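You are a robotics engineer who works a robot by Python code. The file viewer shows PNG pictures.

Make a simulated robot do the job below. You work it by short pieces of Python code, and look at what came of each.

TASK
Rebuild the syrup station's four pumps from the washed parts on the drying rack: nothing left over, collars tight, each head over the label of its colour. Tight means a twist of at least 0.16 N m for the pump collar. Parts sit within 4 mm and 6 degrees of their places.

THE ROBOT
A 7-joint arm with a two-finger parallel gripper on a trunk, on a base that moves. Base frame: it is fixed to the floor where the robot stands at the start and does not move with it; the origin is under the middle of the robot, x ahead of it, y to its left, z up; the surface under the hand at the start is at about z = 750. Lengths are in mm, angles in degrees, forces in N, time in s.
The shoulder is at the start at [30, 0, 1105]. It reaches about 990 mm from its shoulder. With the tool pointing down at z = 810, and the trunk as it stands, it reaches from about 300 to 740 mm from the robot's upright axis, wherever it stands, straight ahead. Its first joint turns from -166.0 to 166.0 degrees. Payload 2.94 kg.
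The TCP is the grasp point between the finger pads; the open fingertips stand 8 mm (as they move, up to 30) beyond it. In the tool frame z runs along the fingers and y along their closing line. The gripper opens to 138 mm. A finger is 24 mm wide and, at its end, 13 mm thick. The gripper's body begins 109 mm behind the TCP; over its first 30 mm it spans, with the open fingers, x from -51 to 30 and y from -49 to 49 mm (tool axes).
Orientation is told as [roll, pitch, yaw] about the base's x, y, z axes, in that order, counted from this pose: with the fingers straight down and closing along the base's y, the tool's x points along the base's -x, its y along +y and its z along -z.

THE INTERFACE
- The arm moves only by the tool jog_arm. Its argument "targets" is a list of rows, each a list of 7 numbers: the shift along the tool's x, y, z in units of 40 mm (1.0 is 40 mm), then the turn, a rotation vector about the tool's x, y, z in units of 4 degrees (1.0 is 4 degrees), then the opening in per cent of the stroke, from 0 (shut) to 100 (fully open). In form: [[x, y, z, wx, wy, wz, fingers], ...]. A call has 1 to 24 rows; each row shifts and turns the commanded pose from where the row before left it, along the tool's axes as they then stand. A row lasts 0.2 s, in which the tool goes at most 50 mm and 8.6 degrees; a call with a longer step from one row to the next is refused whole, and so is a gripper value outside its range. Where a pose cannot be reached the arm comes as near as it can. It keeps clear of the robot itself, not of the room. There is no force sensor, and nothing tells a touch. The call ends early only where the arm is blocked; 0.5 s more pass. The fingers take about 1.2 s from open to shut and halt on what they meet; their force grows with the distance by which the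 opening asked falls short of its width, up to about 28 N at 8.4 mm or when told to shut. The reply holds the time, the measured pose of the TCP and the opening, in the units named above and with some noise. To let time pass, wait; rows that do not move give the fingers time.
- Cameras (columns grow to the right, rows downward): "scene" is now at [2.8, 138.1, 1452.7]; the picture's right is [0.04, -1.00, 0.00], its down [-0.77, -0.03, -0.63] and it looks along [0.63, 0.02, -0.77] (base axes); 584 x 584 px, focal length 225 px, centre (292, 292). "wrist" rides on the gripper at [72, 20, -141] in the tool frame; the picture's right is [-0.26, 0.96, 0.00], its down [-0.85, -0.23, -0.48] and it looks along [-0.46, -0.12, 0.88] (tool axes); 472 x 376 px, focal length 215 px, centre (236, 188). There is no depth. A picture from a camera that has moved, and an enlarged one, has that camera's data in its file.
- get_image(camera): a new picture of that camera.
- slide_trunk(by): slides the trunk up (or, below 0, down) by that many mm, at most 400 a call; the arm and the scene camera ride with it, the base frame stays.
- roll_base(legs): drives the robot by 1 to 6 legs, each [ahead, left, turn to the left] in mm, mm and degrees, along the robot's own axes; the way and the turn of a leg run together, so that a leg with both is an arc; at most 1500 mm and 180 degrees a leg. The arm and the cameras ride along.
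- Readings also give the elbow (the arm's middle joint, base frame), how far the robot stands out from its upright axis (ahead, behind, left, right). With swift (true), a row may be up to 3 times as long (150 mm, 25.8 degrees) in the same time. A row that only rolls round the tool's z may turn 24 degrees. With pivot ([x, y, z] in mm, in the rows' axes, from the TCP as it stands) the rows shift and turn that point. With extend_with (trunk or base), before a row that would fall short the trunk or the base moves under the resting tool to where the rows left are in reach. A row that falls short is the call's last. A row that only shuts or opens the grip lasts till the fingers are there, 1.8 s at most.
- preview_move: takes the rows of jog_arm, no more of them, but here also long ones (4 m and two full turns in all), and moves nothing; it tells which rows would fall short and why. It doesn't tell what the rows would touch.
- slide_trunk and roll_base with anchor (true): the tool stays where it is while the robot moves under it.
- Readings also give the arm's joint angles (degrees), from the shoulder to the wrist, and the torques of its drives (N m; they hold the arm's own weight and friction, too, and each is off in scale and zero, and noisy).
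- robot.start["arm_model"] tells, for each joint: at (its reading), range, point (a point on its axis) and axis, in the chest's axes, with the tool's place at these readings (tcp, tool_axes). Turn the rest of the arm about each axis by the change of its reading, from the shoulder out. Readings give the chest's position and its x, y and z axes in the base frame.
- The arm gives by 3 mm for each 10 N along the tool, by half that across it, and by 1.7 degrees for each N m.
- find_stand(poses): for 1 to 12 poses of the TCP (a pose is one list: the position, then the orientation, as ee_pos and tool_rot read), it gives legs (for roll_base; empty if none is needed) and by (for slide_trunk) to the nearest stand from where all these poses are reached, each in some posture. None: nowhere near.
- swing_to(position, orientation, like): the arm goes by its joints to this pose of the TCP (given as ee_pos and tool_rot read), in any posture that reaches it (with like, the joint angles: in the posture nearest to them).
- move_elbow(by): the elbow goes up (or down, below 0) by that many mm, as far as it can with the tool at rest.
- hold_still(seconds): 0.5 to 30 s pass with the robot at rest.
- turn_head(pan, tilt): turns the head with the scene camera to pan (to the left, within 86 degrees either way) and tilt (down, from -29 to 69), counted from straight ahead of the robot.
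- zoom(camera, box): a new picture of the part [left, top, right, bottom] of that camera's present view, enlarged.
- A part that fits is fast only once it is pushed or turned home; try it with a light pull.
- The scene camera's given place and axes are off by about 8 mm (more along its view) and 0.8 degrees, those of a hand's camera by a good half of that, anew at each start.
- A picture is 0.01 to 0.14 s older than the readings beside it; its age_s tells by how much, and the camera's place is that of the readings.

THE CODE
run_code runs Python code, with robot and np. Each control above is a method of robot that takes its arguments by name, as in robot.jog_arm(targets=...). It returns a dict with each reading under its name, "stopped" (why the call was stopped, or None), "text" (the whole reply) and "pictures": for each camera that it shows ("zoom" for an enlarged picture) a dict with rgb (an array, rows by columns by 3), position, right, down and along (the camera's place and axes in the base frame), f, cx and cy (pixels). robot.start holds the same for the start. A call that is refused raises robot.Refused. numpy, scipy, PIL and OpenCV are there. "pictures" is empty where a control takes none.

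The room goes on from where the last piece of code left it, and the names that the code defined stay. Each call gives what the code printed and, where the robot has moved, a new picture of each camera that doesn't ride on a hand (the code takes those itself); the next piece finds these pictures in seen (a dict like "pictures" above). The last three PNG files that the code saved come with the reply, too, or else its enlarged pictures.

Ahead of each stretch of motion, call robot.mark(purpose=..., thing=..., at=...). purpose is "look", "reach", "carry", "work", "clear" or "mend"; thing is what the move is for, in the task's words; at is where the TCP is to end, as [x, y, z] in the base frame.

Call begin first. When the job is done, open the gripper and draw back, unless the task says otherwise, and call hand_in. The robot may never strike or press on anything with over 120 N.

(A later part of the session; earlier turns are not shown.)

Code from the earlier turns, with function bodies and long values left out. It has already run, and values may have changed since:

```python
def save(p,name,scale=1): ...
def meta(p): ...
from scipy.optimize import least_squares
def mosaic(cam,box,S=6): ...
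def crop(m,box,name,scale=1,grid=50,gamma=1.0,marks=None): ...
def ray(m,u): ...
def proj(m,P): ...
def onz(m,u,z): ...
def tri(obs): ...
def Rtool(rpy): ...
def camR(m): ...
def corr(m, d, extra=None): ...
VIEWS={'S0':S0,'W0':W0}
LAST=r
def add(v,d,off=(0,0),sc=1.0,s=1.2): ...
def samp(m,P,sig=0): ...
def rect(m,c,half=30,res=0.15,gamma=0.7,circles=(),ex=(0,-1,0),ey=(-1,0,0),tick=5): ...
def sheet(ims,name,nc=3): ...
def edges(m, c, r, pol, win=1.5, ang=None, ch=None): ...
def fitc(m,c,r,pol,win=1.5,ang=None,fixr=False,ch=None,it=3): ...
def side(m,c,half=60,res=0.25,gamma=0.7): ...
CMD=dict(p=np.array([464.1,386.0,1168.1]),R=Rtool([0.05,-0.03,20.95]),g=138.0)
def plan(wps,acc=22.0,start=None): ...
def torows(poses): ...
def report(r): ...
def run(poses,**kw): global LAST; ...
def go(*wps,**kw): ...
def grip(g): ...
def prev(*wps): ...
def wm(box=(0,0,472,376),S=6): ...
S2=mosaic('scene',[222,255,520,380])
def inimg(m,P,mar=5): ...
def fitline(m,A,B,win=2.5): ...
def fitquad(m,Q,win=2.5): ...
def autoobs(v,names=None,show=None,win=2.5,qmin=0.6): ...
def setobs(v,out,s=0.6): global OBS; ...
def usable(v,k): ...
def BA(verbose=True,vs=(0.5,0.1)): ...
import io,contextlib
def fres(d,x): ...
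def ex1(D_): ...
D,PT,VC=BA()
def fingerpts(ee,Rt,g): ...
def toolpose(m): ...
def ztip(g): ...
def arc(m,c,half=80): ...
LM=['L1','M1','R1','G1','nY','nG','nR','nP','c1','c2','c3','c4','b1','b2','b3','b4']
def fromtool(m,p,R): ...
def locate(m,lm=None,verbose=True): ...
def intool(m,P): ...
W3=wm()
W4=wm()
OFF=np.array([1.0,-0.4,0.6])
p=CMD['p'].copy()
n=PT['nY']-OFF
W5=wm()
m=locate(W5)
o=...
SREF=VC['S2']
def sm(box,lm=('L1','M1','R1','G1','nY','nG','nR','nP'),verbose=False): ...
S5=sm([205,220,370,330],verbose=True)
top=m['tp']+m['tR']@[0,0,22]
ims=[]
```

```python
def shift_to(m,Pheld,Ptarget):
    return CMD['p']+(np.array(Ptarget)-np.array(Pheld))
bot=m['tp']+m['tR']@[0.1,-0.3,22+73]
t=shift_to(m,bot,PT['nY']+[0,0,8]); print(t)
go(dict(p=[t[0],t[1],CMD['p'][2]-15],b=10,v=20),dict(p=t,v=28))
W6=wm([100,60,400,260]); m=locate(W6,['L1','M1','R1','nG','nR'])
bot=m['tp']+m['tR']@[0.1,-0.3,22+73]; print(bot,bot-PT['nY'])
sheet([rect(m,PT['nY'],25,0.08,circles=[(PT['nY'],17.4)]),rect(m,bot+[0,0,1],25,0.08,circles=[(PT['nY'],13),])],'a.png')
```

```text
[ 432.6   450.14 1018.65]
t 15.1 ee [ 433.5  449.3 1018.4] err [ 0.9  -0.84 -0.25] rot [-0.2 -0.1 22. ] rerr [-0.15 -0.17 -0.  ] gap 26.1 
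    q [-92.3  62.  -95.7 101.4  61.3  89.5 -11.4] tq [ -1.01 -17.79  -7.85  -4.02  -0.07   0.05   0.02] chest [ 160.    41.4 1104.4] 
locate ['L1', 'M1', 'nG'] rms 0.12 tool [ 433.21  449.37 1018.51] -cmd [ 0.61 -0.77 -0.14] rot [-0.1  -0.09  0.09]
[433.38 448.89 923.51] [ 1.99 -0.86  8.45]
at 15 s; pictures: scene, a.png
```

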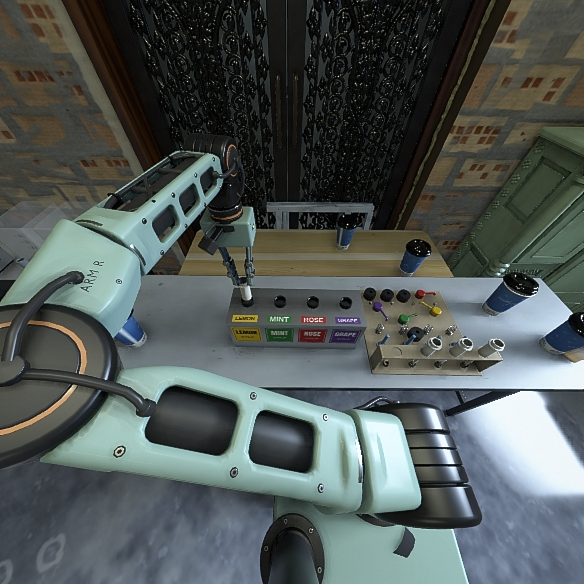

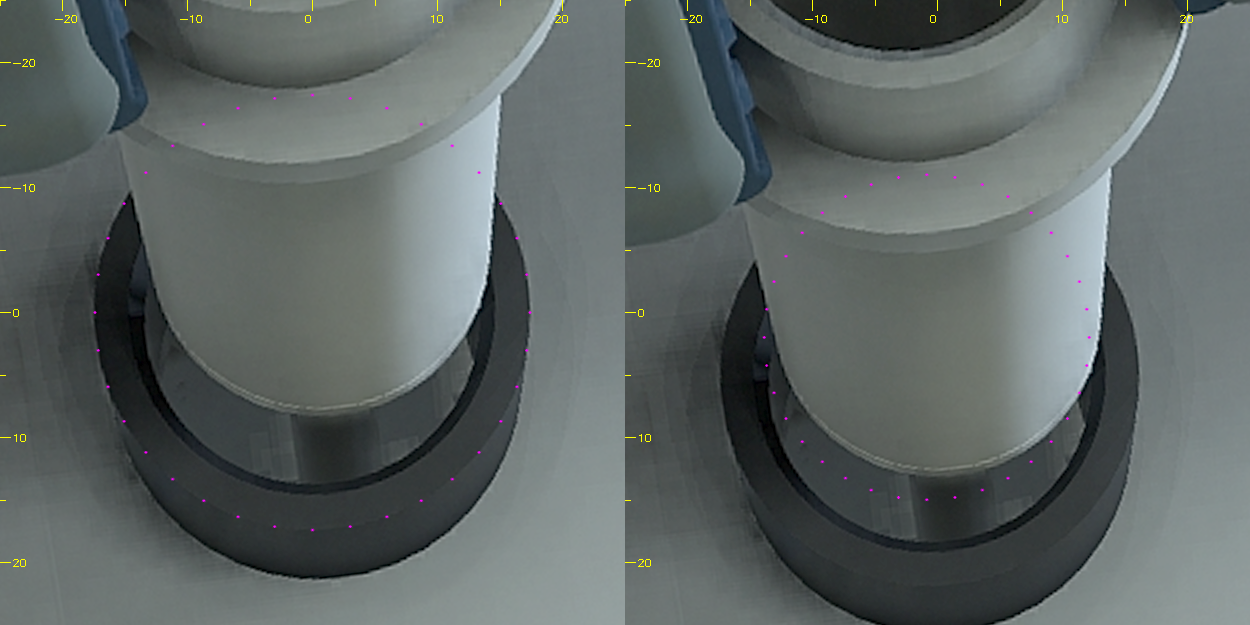

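```python
t=CMD['p']+0.8*np.r_[(PT['nY']-bot)[:2],0]
go(dict(p=t+[0,0,-3],b=1.5,v=4),dict(p=t+[0,0,-14],v=6),dict(p=[t[0],t[1],957],v=20),dict(p=[t[0],t[1],949.8],v=6))
W7=wm([100,60,400,260]); m=locate(W7,['L1','M1','R1','nG','nR'])
S7=sm([222,240,370,330])
c=PT['nY']+[0,0,13]
sheet([rect(m,c,25,0.08,circles=[(c,13)]),side(S7,c,40,0.128)],'a.png')
```

```text
t 16.7 ee [431.6 450.3 949.9] err [ 0.59 -0.52  0.1 ] rot [-0.1 -0.1 22. ] rerr [-0.06 -0.13 -0.  ] gap 26.1 
    q [-92.1  66.8 -89.9 106.3  67.6  83.5 -13.9] tq [  0.26 -17.68  -7.23  -3.15   0.04  -0.25  -0.07] chest [ 159.4   42.3 1106.9] 
locate ['L1', 'nG'] rms 0.17 tool [430.94 450.12 950.21] -cmd [-0.07 -0.7   0.41] rot [-0.08 -0.09  0.07]
at 17 s; pictures: scene, a.png
```

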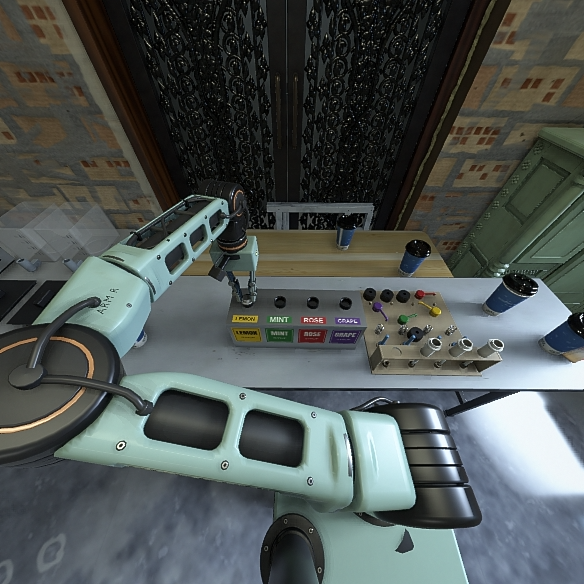

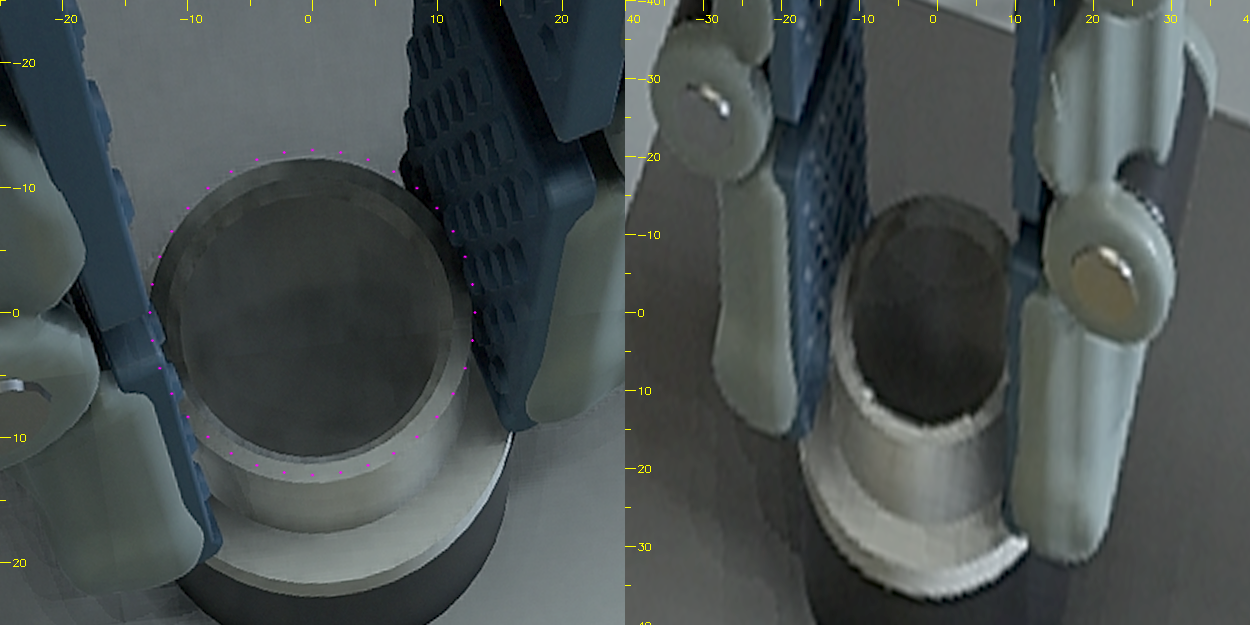

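```python
OFF=np.array([0.5,-0.5,0.2])
def leave_and_reach(thing,tgt,gopen,gnext,zc,yaw=None,vdown=14,pre=25,up=12,R=None):
    p=CMD['p'].copy(); tgt=np.array(tgt,float)
    robot.mark(purpose='clear',thing=thing[0],at=[p[0],p[1],p[2]+up+10])
    grip(gopen)
    robot.mark(purpose='reach',thing=thing[1],at=[float(a) for a in tgt])
    o=dict(yaw=yaw) if yaw is not None else {}
    go(dict(p=p+[0,0,up],v=20),dict(p=[p[0],p[1],zc],b=30,v=35),dict(p=[tgt[0],tgt[1],zc],b=35,g=gnext,**o),dict(p=tgt+[0,0,pre],v=32),dict(p=tgt,v=vdown))
    print('elbow',LAST['elbow'])
def bgrasp(k): return PT[k]+[0,0,21.0]
LM.remove('nY'); LM.remove('b2')
leave_and_reach(('pump barrel','pump barrel'),bgrasp('b2')-OFF,42,42,1000)
W8=wm(); m=locate(W8); print('b2 in tool',intool(m,PT['b2']))
S8=sm([222,270,370,330]); c=PT['nY']+[0,0,13]
sheet([rect(m,PT['b2'],25,0.08,circles=[(PT['b2'],13)]),side(S8,c,40,0.128)],'a.png')
print(fitc(S8,c,13,-1))
```

```text
t 17.5 ee [432.2 449.6 948.9] err [ 1.19 -1.22 -0.9 ] rot [ 0.  -0.1 22. ] rerr [ 0.04 -0.09  0.  ] gap 41.8 
    q [-92.   66.7 -89.8 106.5  67.6  83.3 -14.1] tq [ -0.67 -17.42  -7.87  -2.99  -0.1    0.04   0.02] chest [ 159.6   42.4 1106.7] 
t 21.5 ee [511.  -64.2 930.5] err [ 0.54 -1.79 -0.54] rot [ 0.  -0.1 22. ] rerr [ 0.04 -0.09  0.  ] gap 41.8 
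    q [-26.5  35.  -80.6 131.2  45.7  52.4 -85. ] tq [ -0.87 -10.98  -4.49  -5.12  -0.05  -0.05   0.05] chest [ 160.4   41.3 1105.1] 
elbow [353.1, 187.7, 1398.4]
locate ['c2', 'c3', 'c4', 'b3', 'b4'] rms 0.08 tool [510.94 -62.98 930.71] -cmd [ 0.48 -0.57 -0.33] rot [ 0.03 -0.06  0.05]
b2 in tool [-0.02  0.05 20.47]
(array([431.08, 449.79, 928.06]), 13.007994280327237, 0.75)
at 21 s; pictures: scene, a.png
```

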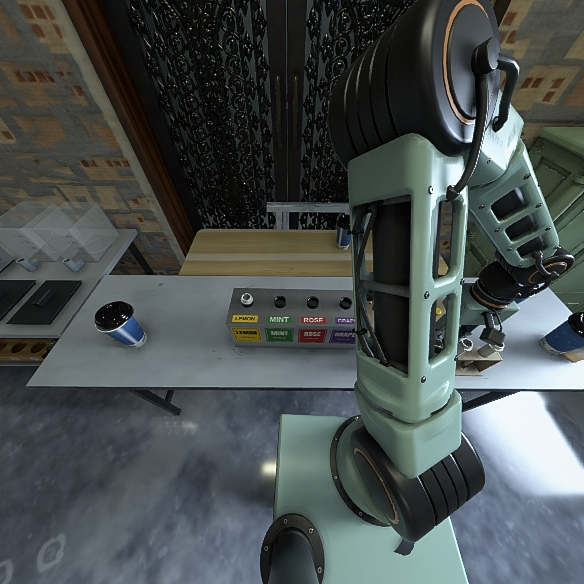

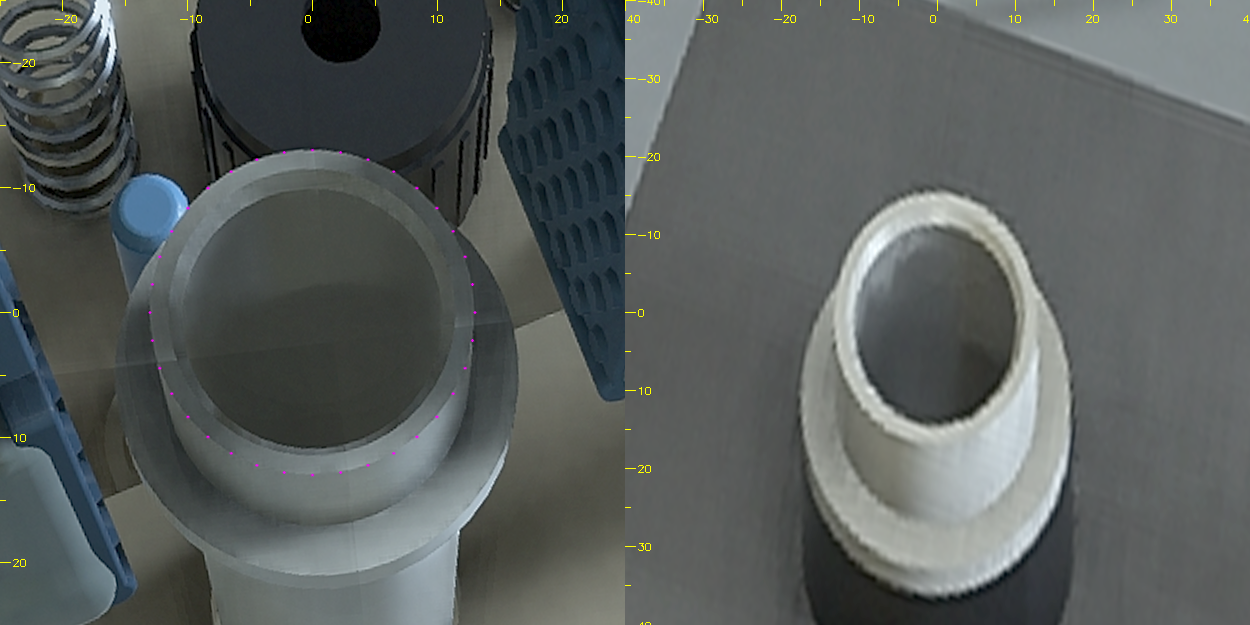

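```python
def barrel_carry(m,bk,nk,lm):
    global BT
    BT=intool(m,PT[bk]); BT[1]*=0.2
    robot.mark(purpose='reach',thing='pump barrel',at=[float(a) for a in CMD['p']])
    r=grip(16)
    assert 24.5<r['finger_gap']<27.5
    p=CMD['p'].copy(); n=PT[nk]-OFF
    robot.mark(purpose='carry',thing='pump barrel',at=[n[0],n[1],949])
    go(dict(p=p+[0,0,22],v=16),dict(p=[p[0],p[1],1128],b=50,v=40),dict(p=[n[0],n[1],1128],b=20),dict(p=[n[0],n[1],n[2]+8+73+BT[2]],v=28))
    print('elbow',LAST['elbow'])
    m=locate(wm(),lm)
    bot=m['tp']+m['tR']@(BT+[0,0,73])
    c,rr,q=fitc(m,bot+[0,0,1],12.9,0,win=1.5,ang=arc(m,bot,70),fixr=True)
    print('bot',bot-PT[nk],'seen',c-PT[nk],q)
    sheet([rect(m,PT[nk],25,0.08,circles=[(PT[nk],17.4)]),rect(m,bot+[0,0,1],25,0.08,circles=[(bot,12.9)])],'a.png')
    return m,bot
LM.remove('nG')
m,bot=barrel_carry(m,'b2','nG',['L1','M1','R1','G1','nR','nP'])
```

```text
t 22.2 ee [511.1 -64.  931. ] err [ 0.64 -1.59 -0.04] rot [ 0.  -0.1 22. ] rerr [ 0.04 -0.09  0.  ] gap 25.9 
    q [-26.6  34.9 -80.6 131.2  45.6  52.4 -84.9] tq [ -1.08 -10.16  -4.15  -4.77  -0.07   0.01  -0.04] chest [ 160.3   41.5 1105.1] 
t 26.8 ee [ 466.8  359.9 1016.6] err [-0.38 -1.61  0.28] rot [ 0.  -0.1 22. ] rerr [ 0.04 -0.09  0.  ] gap 25.9 
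    q [ -88.7   61.  -100.2  112.1   59.5   87.6  -26.4] tq [ -0.37 -14.93  -7.51  -4.06  -0.08   0.06  -0.11] chest [ 160.4   41.5 1105.2] 
elbow [116.4, 354.1, 1285.6]
locate ['L1', 'M1', 'R1', 'G1', 'nR', 'nP'] rms 0.12 tool [ 466.53  359.94 1016.69] -cmd [-0.64 -1.57  0.37] rot [-0.03 -0.06  0.08]
bot [-1.04 -1.1   8.17] seen [-0.97 -1.13  9.17] 0.8591549295774648
at 27 s; pictures: scene, a.png
```

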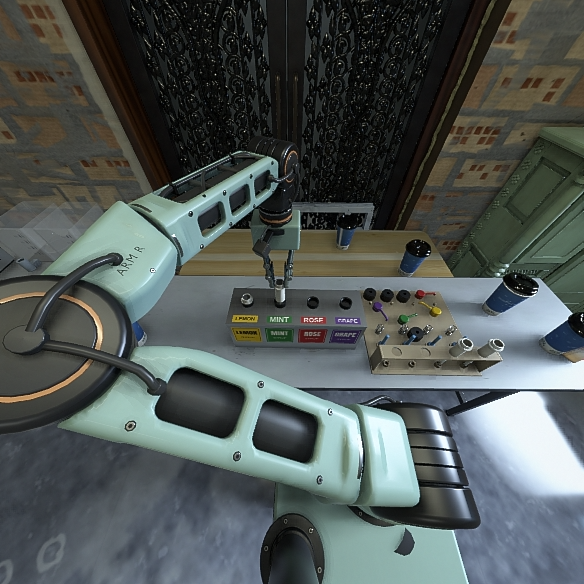

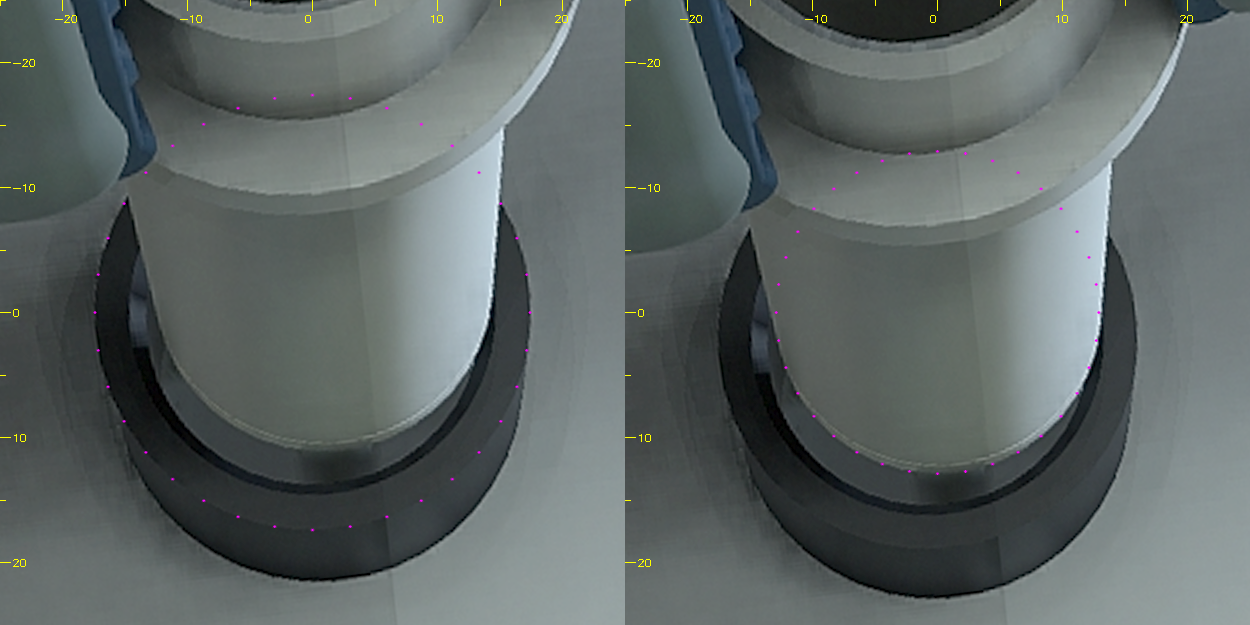

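```python
def barrel_seat(m,bot,nk,lm):
    t=CMD['p']+0.75*np.r_[(PT[nk]-bot)[:2],0]; zf=PT[nk][2]+12.7+BT[2]-0.4
    go(dict(p=t+[0,0,-3],b=1.5,v=4),dict(p=t+[0,0,-14],v=7),dict(p=[t[0],t[1],zf+7],v=20),dict(p=[t[0],t[1],zf],v=6))
    m=locate(wm(),lm); top=m['tp']+m['tR']@BT; print('top',top-PT[nk])
    assert abs(top[2]-PT[nk][2]-12.7)<1.3
    return m
m=barrel_seat(m,bot,'nG',['L1','M1','R1','G1','nR','nP'])
LM.remove('b3')
leave_and_reach(('pump barrel','pump barrel'),bgrasp('b3')+[0,0,0.3]-OFF,42,42,1000)
m=locate(wm()); print('b3 in tool',intool(m,PT['b3']))
S8=sm([222,270,370,330]); c=PT['nG']+[0,0,12.7]
sheet([rect(m,PT['b3'],25,0.08,circles=[(PT['b3'],13)]),side(S8,c,40,0.128)],'a.png')
print(fitc(S8,c,13,-1)[0]-c)
```

```text
t 28.4 ee [466.1 361.7 949.6] err [-1.85 -0.63  1.78] rot [ 0.  -0.1 22. ] rerr [ 0.04 -0.09  0.  ] gap 25.9 
    q [-87.4  64.9 -92.8 116.4  66.2  81.4 -28.8] tq [ -0.09 -16.07  -6.92  -2.54   0.01  -0.08  -0.12] chest [ 160.2   41.4 1104.6] 
locate ['L1', 'M1', 'R1', 'nR', 'nP'] rms 0.15 tool [467.1  361.5  948.89] -cmd [-0.85 -0.82  1.08] rot [ 0.01 -0.06  0.08]
top [-0.54  0.52 13.38]
t 29.2 ee [468.2 362.  946.8] err [ 0.25 -0.33 -1.02] rot [ 0.  -0.1 22. ] rerr [ 0.04 -0.09  0.  ] gap 42.0 
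    q [-87.4  64.9 -92.7 116.5  66.3  81.2 -28.9] tq [ -0.67 -15.22  -7.52  -2.94  -0.02   0.03   0.  ] chest [ 160.3   41.4 1104.6] 
t 33.1 ee [ 541.3 -136.7  931.8] err [ 0.29 -0.47  0.47] rot [ 0.1 -0.1 22. ] rerr [ 0.13 -0.06  0.  ] gap 42.0 
    q [ -9.6  42.  -75.6 120.4  49.4  58.8 -93.6] tq [ -0.63 -13.76  -5.34  -4.76  -0.11  -0.02  -0.11] chest [ 158.7   43.3 1104.1] 
elbow [418.6, 149.6, 1367.5]
locate ['c1', 'c3', 'b4'] rms 0.06 tool [ 541.64 -135.97  931.63] -cmd [0.63 0.26 0.3 ] rot [ 0.08 -0.04  0.07]
b3 in tool [ 0.43 -0.68 21.39]
[-0.18  0.64  0.  ]
at 33 s; pictures: scene, a.png
```

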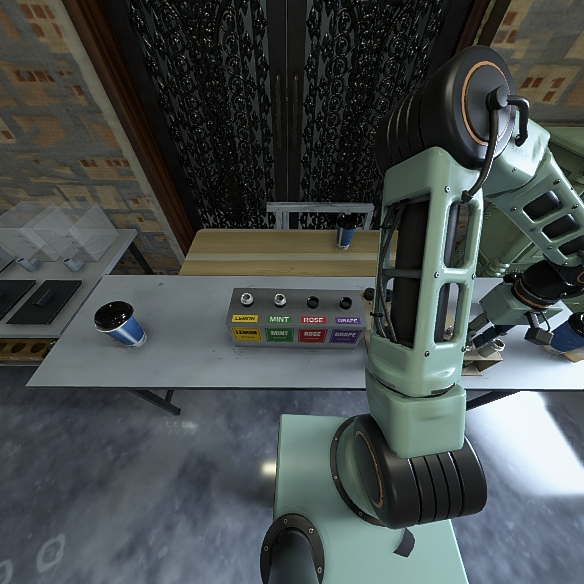

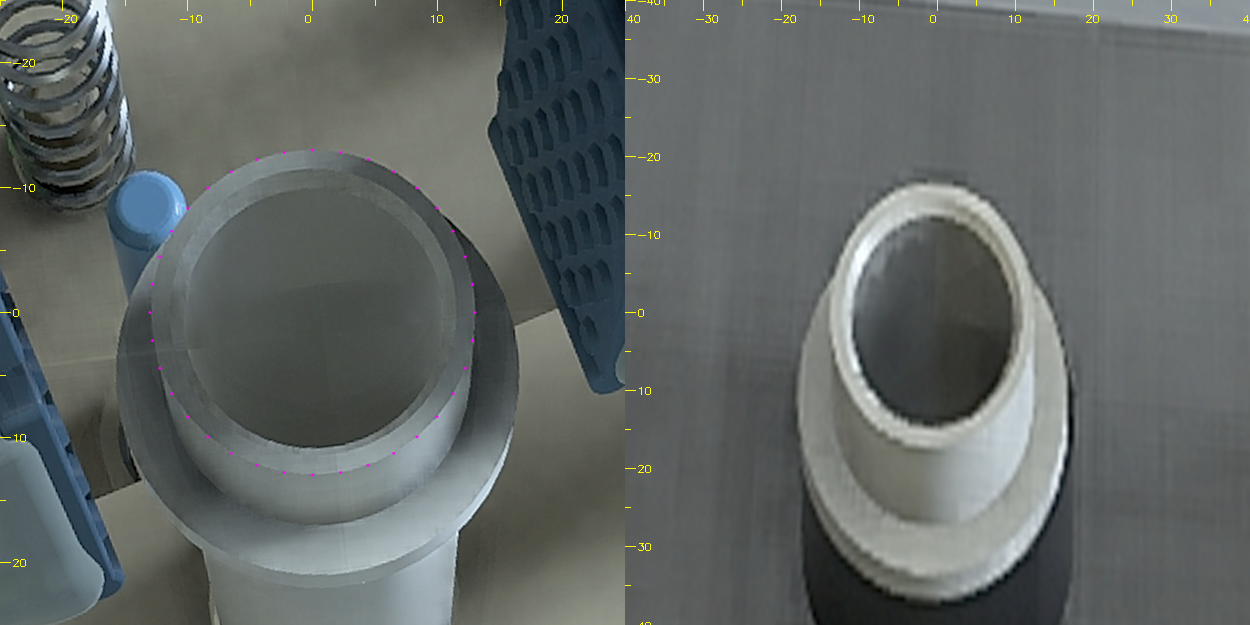

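```python
LM.remove('nR')
m,bot=barrel_carry(m,'b3','nR',['L1','M1','R1','G1','nP','c1','c2','c3','c4'])
```

```text
t 33.8 ee [ 541.2 -136.7  931.9] err [ 0.19 -0.47  0.57] rot [ 0.  -0.1 22. ] rerr [ 0.04 -0.09  0.  ] gap 25.6 
    q [ -9.6  42.  -75.6 120.4  49.4  58.7 -93.6] tq [ -0.24 -13.35  -5.43  -5.13  -0.09   0.06  -0.05] chest [ 158.7   43.3 1104.1] 
t 38.3 ee [ 502.5  274.2 1017.5] err [-0.98  1.46  0.26] rot [ 0.  -0.1 22. ] rerr [ 0.04 -0.09  0.  ] gap 25.6 
    q [ -79.6   61.  -103.7  117.6   58.4   87.6  -41.9] tq [ -0.92 -14.03  -7.08  -4.47  -0.11   0.04   0.01] chest [ 158.6   43.4 1104.1] 
elbow [162.6, 365.2, 1288.7]
locate ['L1', 'M1', 'R1', 'G1', 'nP', 'c1', 'c2', 'c3', 'c4'] rms 0.13 tool [ 502.92  273.22 1017.72] -cmd [-0.57  0.48  0.48] rot [ 0.05 -0.11  0.1 ]
bot [-1.23  0.77  8.28] seen [-0.87  0.5   9.28] 0.8732394366197183
at 38 s; pictures: scene, a.png
```

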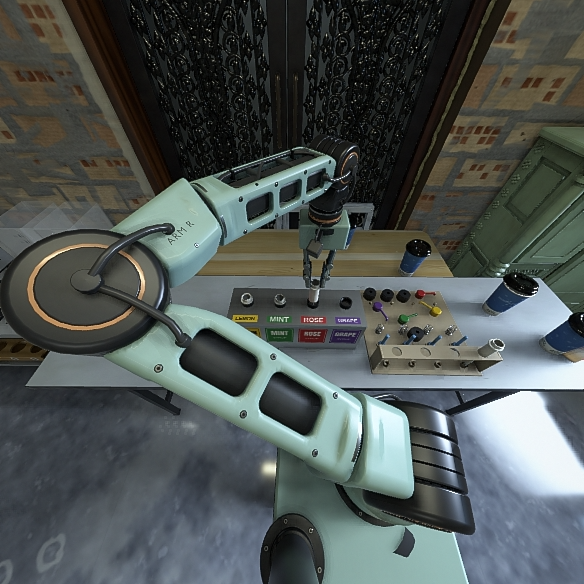

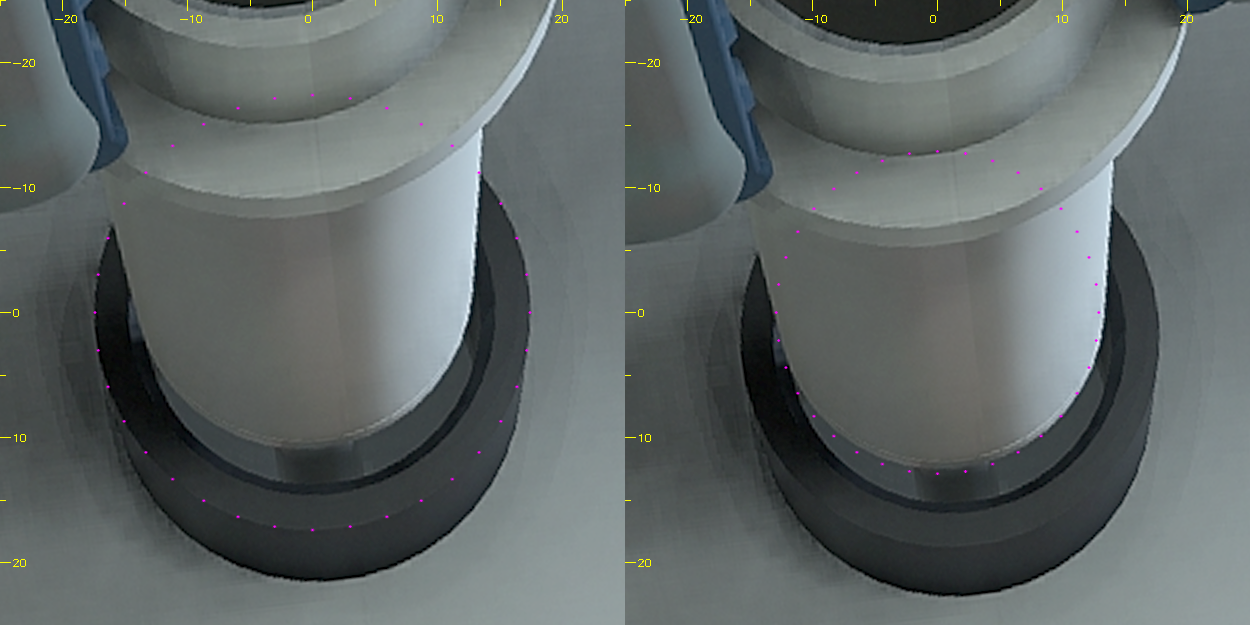

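```python
def barrel_seat(m,bot,nk,lm):
    t=CMD['p']+0.75*np.r_[(PT[nk]-bot)[:2],0]; zf=PT[nk][2]+13.0+BT[2]-0.2
    go(dict(p=t+[0,0,-3],b=1.5,v=4),dict(p=t+[0,0,-14],v=7),dict(p=[t[0],t[1],zf+7],v=20),dict(p=[t[0],t[1],zf],v=6))
    m=locate(wm(),lm); top=m['tp']+m['tR']@BT; print('top',top-PT[nk])
    assert abs(top[2]-PT[nk][2]-13)<1.3
    return m
m=barrel_seat(m,bot+[0.25,-0.2,0],'nR',['L1','M1','R1','G1','nP','c1','c2','c3','c4'])
LM.remove('b4'); OFF=np.array([0.5,-0.1,0.2])
leave_and_reach(('pump barrel','pump barrel'),bgrasp('b4')+[0,0,0.3]-OFF,42,42,1000)
W9=wm(); m=locate(W9,LM+['b4']); print('b4 in tool',intool(m,PT['b4']))
S8=sm([222,270,370,330]); c=PT['nR']+[0,0,13]
sheet([rect(m,PT['b4'],25,0.08,circles=[(PT['b4'],13)]),side(S8,c,40,0.128)],'a.png')
print(fitc(S8,c,13,-1)[0]-c)
```

```text
t 40.1 ee [504.8 271.  950.3] err [ 0.58 -1.31  1.06] rot [ 0.1 -0.1 22. ] rerr [ 0.13 -0.06  0.  ] gap 25.6 
    q [-77.9  64.5 -95.7 122.5  65.5  81.1 -45. ] tq [ -0.71 -15.03  -7.68  -3.19  -0.25  -0.1   -0.13] chest [ 158.7   43.4 1103.9] 
locate ['M1', 'R1', 'G1', 'nP', 'c1', 'c2', 'c3', 'c4'] rms 0.17 tool [504.18 271.13 950.02] -cmd [-0.04 -1.18  0.77] rot [ 0.08 -0.03  0.08]
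top [-0.14 -1.37 13.57]
t 40.6 ee [504.8 270.9 950.3] err [ 0.58 -1.41  1.06] rot [ 0.1 -0.1 22. ] rerr [ 0.13 -0.06  0.  ] gap 42.0 
    q [-77.9  64.5 -95.7 122.5  65.5  81.1 -45. ] tq [ -0.61 -14.28  -7.14  -3.55  -0.1    0.08   0.02] chest [ 158.7   43.3 1103.9] 
t 44.6 ee [ 572.8 -212.3  931.2] err [ 1.22 -1.82 -0.13] rot [ 0.1  0.1 21.9] rerr [ 0.06  0.13 -0.1 ] gap 42.0 
    q [  4.   51.9 -74.7 107.1  55.2  67.7 -99.7] tq [ -0.77 -17.66  -6.73  -4.88  -0.03   0.18  -0.08] chest [ 158.7   43.3 1103.9] 
elbow [475.3, 106.1, 1319.4]
locate ['c1', 'c2', 'c3', 'c4'] rms 0.18 tool [ 572.59 -210.83  932.17] -cmd [ 1.01 -0.35  0.84] rot [ 0.12 -0.05  0.03]
b4 in tool [ 0.41  0.39 21.94]
[-0.08 -0.93  0.  ]
at 45 s; pictures: scene, a.png
```

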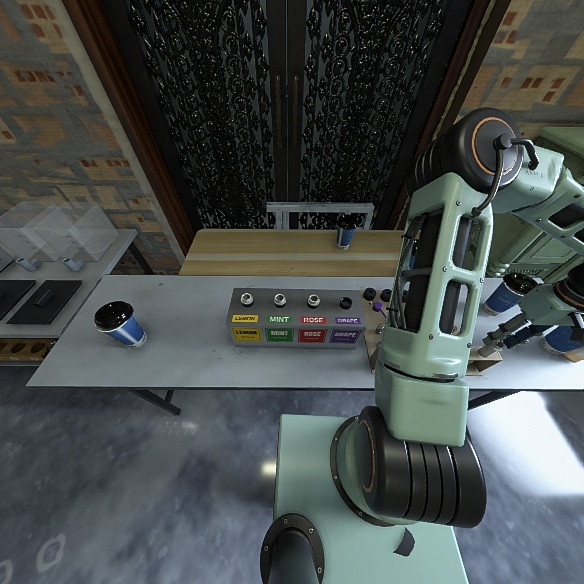

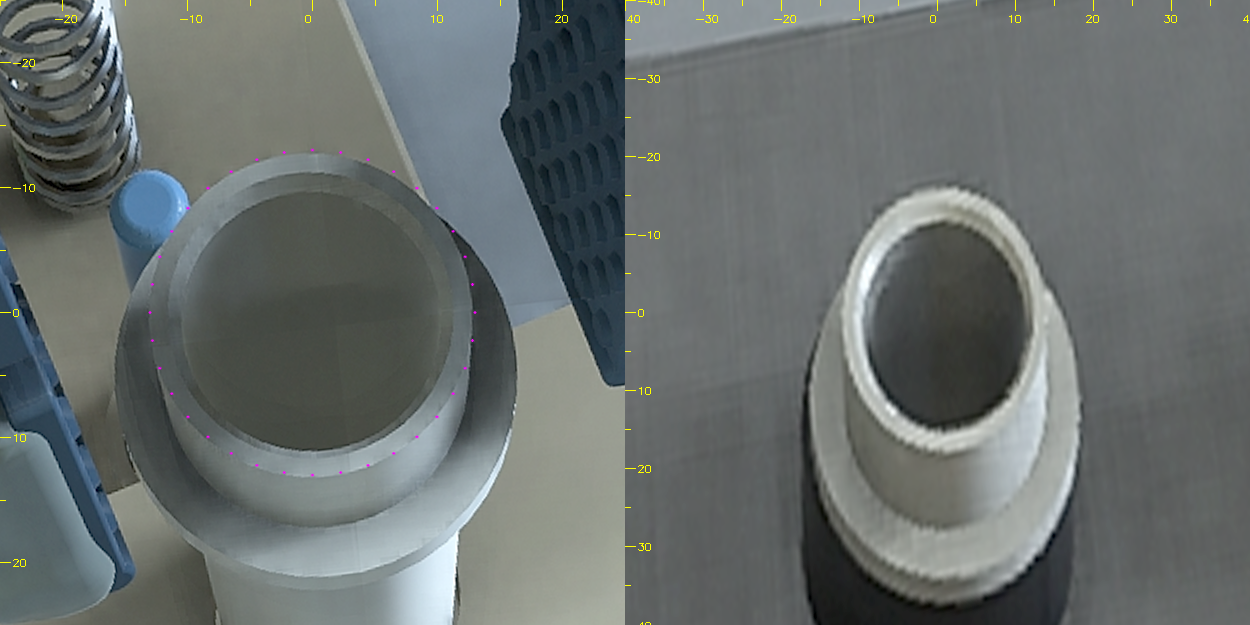

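```python
LM.remove('nP'); OFF=np.array([-0.2,-0.4,0.3])
m,bot=barrel_carry(m,'b4','nP',['L1','M1','R1','G1','c1','c2','c3','c4'])
W10=m
crop(m,[0,300,1500,1700],'b.png',1.0,gamma=0.8)
```

```text
t 45.3 ee [ 571.3 -211.3  933.6] err [-0.28 -0.82  2.27] rot [ 0.   0.1 21.9] rerr [-0.04  0.09 -0.1 ] gap 26.1 
    q [  3.9  51.8 -74.8 107.1  55.1  67.8 -99.6] tq [ -0.63 -17.27  -6.44  -4.83  -0.05   0.    -0.05] chest [ 158.7   43.3 1103.9] 
t 49.7 ee [ 539.3  182.7 1019. ] err [-1.18 -1.19  1.31] rot [ 0.   0.1 21.9] rerr [-0.04  0.09 -0.1 ] gap 26.1 
    q [ -66.3   60.8 -104.7  119.2   57.7   87.5  -57. ] tq [ -1.01 -14.41  -7.07  -3.95  -0.02  -0.03  -0.08] chest [ 158.7   43.3 1104.3] 
elbow [235.9, 359.9, 1289.6]
locate ['M1', 'R1', 'G1', 'c2', 'c3', 'c4'] rms 0.14 tool [ 539.23  183.58 1018.73] -cmd [-1.26 -0.31  1.03] rot [0.01 0.04 0.05]
bot [-1.53  0.03  8.73] seen [-1.61  0.24  9.73] 0.8309859154929577
at 50 s; pictures: scene, a.png, b.png
```

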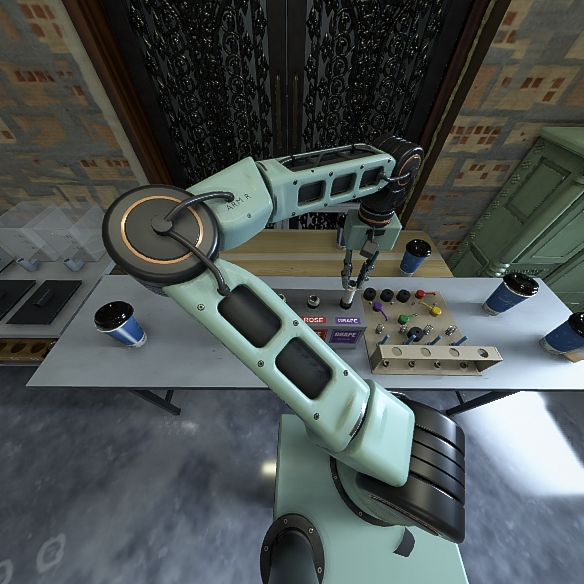

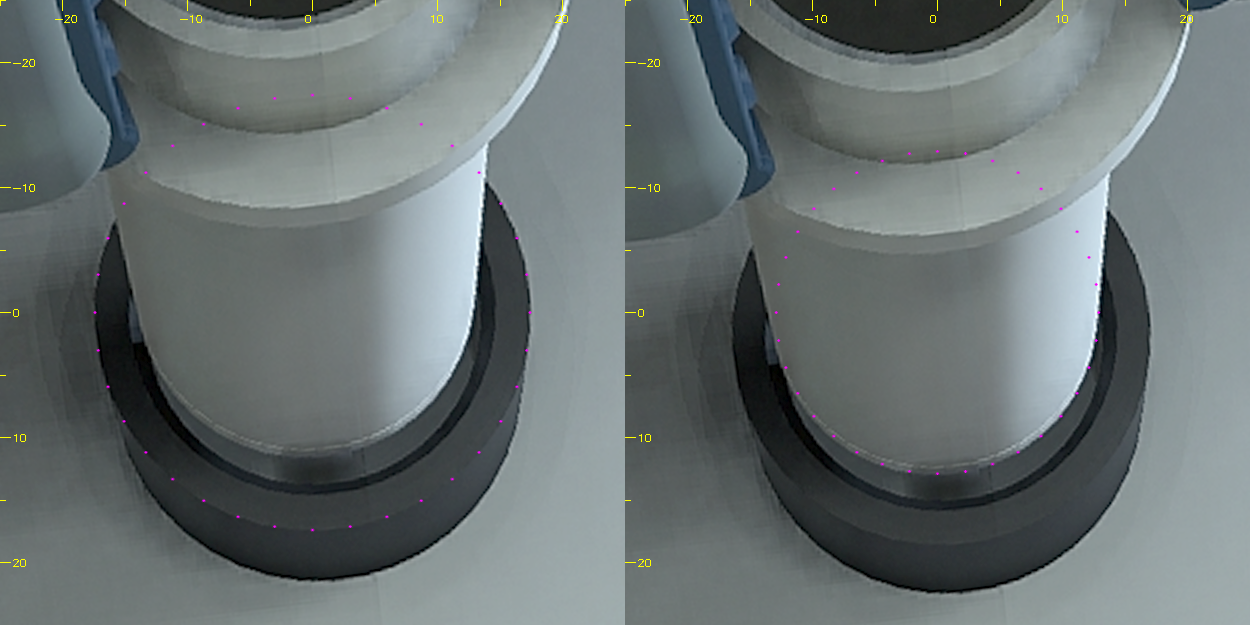

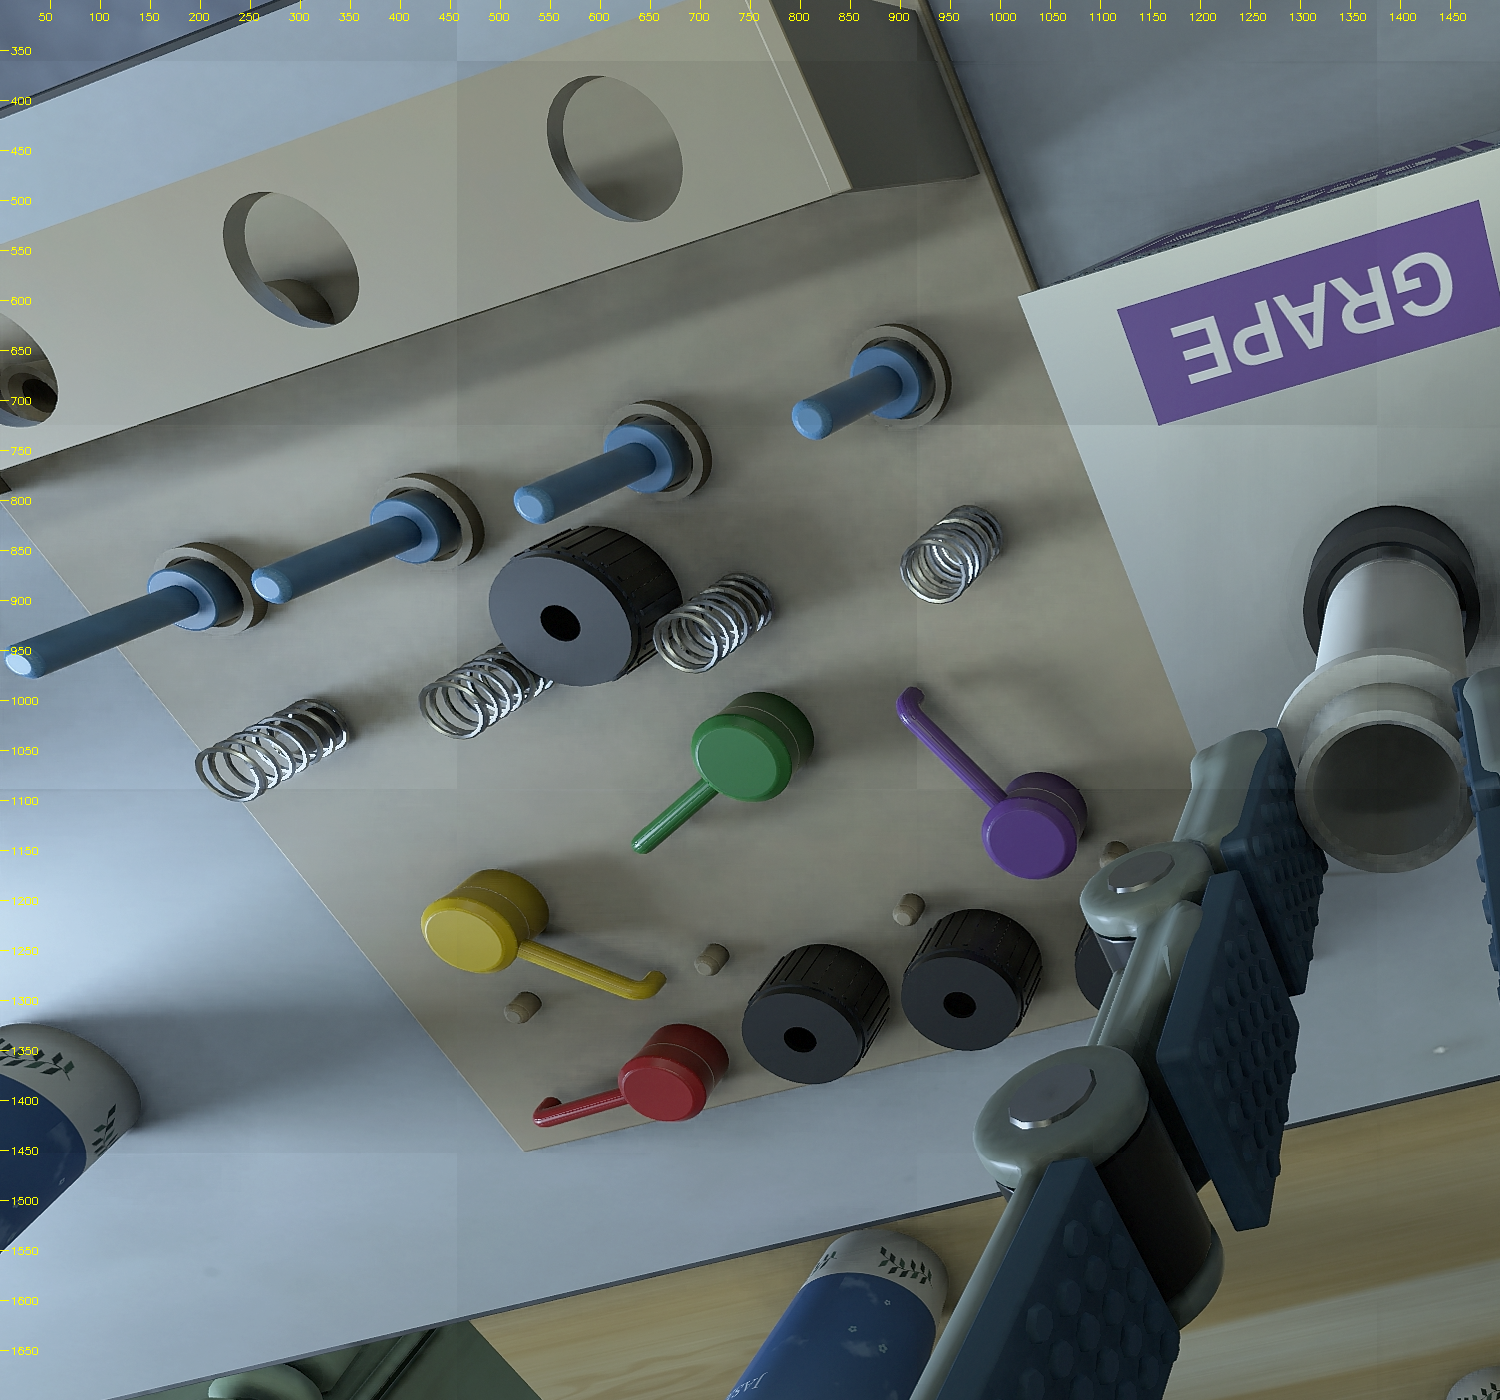

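```python
m=barrel_seat(m,bot,'nP',['L1','M1','R1','G1','c1','c2','c3','c4'])
W11=m
ROW=(PT['b4']-PT['b1']); ROW[2]=0; ROW/=np.linalg.norm(ROW); DEP=np.array([-ROW[1],ROW[0],0]); print(ROW,DEP,np.degrees(np.arctan2(DEP[1],DEP[0])))
SROW=(PT['nP']-PT['nY']); print('station yaw',np.degrees(np.arctan2(SROW[0],-SROW[1])))
def rd(P): d=np.array(P)-PT['b1']; return np.array([d@ROW,d@DEP,P[2]])
for k in ['p1','p2','p3','p4','s1','c1','c2','c3','c4','hP','hG','hY','hR','stNR','stFR','shFL','shNL','rackFR','rackNL']: print(k,rd(PT[k]))
for i in (2,3,4): PT['s%d'%i]=PT['s1']+ROW*80*(i-1)
ims=[]
for k in ['s1','s2','s3','s4']:
    for v in (W10,VC['W2'],VC['S2']):
        ims.append(rect(v,PT[k],16,0.08,circles=[(PT[k],9.7)]))
sheet(ims,'a.png',3)
```

```text
t 51.5 ee [541.3 183.4 950.1] err [-0.33 -0.46  0.31] rot [ 0.1  0.1 21.9] rerr [ 0.06  0.13 -0.1 ] gap 26.1 
    q [-64.4  64.3 -96.4 123.7  65.1  81.  -59.8] tq [ -0.78 -14.24  -6.67  -3.01  -0.2   -0.13  -0.02] chest [ 158.6   43.4 1104.1] 
locate ['R1', 'G1', 'c2', 'c3', 'c4'] rms 0.17 tool [541.63 183.65 951.12] -cmd [ 0.   -0.21  1.32] rot [0.02 0.01 0.06]
top [ 0.94  0.09 14.12]
[ 0.38 -0.92  0.  ] [0.92 0.38 0.  ] 22.480659040615834
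station yaw 22.2421520665625
p1 [ -0.24  62.58 823.84]
p2 [ 79.6   62.61 823.84]
p3 [159.41  62.35 823.8 ]
p4 [238.96  62.35 823.83]
s1 [  0.4  113.42 793.77]
c1 [  0.86 266.76 785.33]
c2 [ 64.83 261.61 785.34]
c3 [126.54 260.06 785.35]
c4 [119.27  98.92 785.37]
hP [ 18.16 210.01 779.6 ]
hG [ 96.06 156.88 779.6 ]
hY [222.58 192.82 779.6 ]
hR [194.68 272.2  779.6 ]
stNR [-85.32  47.87 899.36]
stFR [-84.68 177.78 899.38]
shFL [-44.35  19.86 849.02]
shNL [-44.91 -19.62 849.05]
rackFR [286.91 298.72 754.18]
rackNL [-47.23 -28.72 754.18]
at 52 s; pictures: scene, a.png
```

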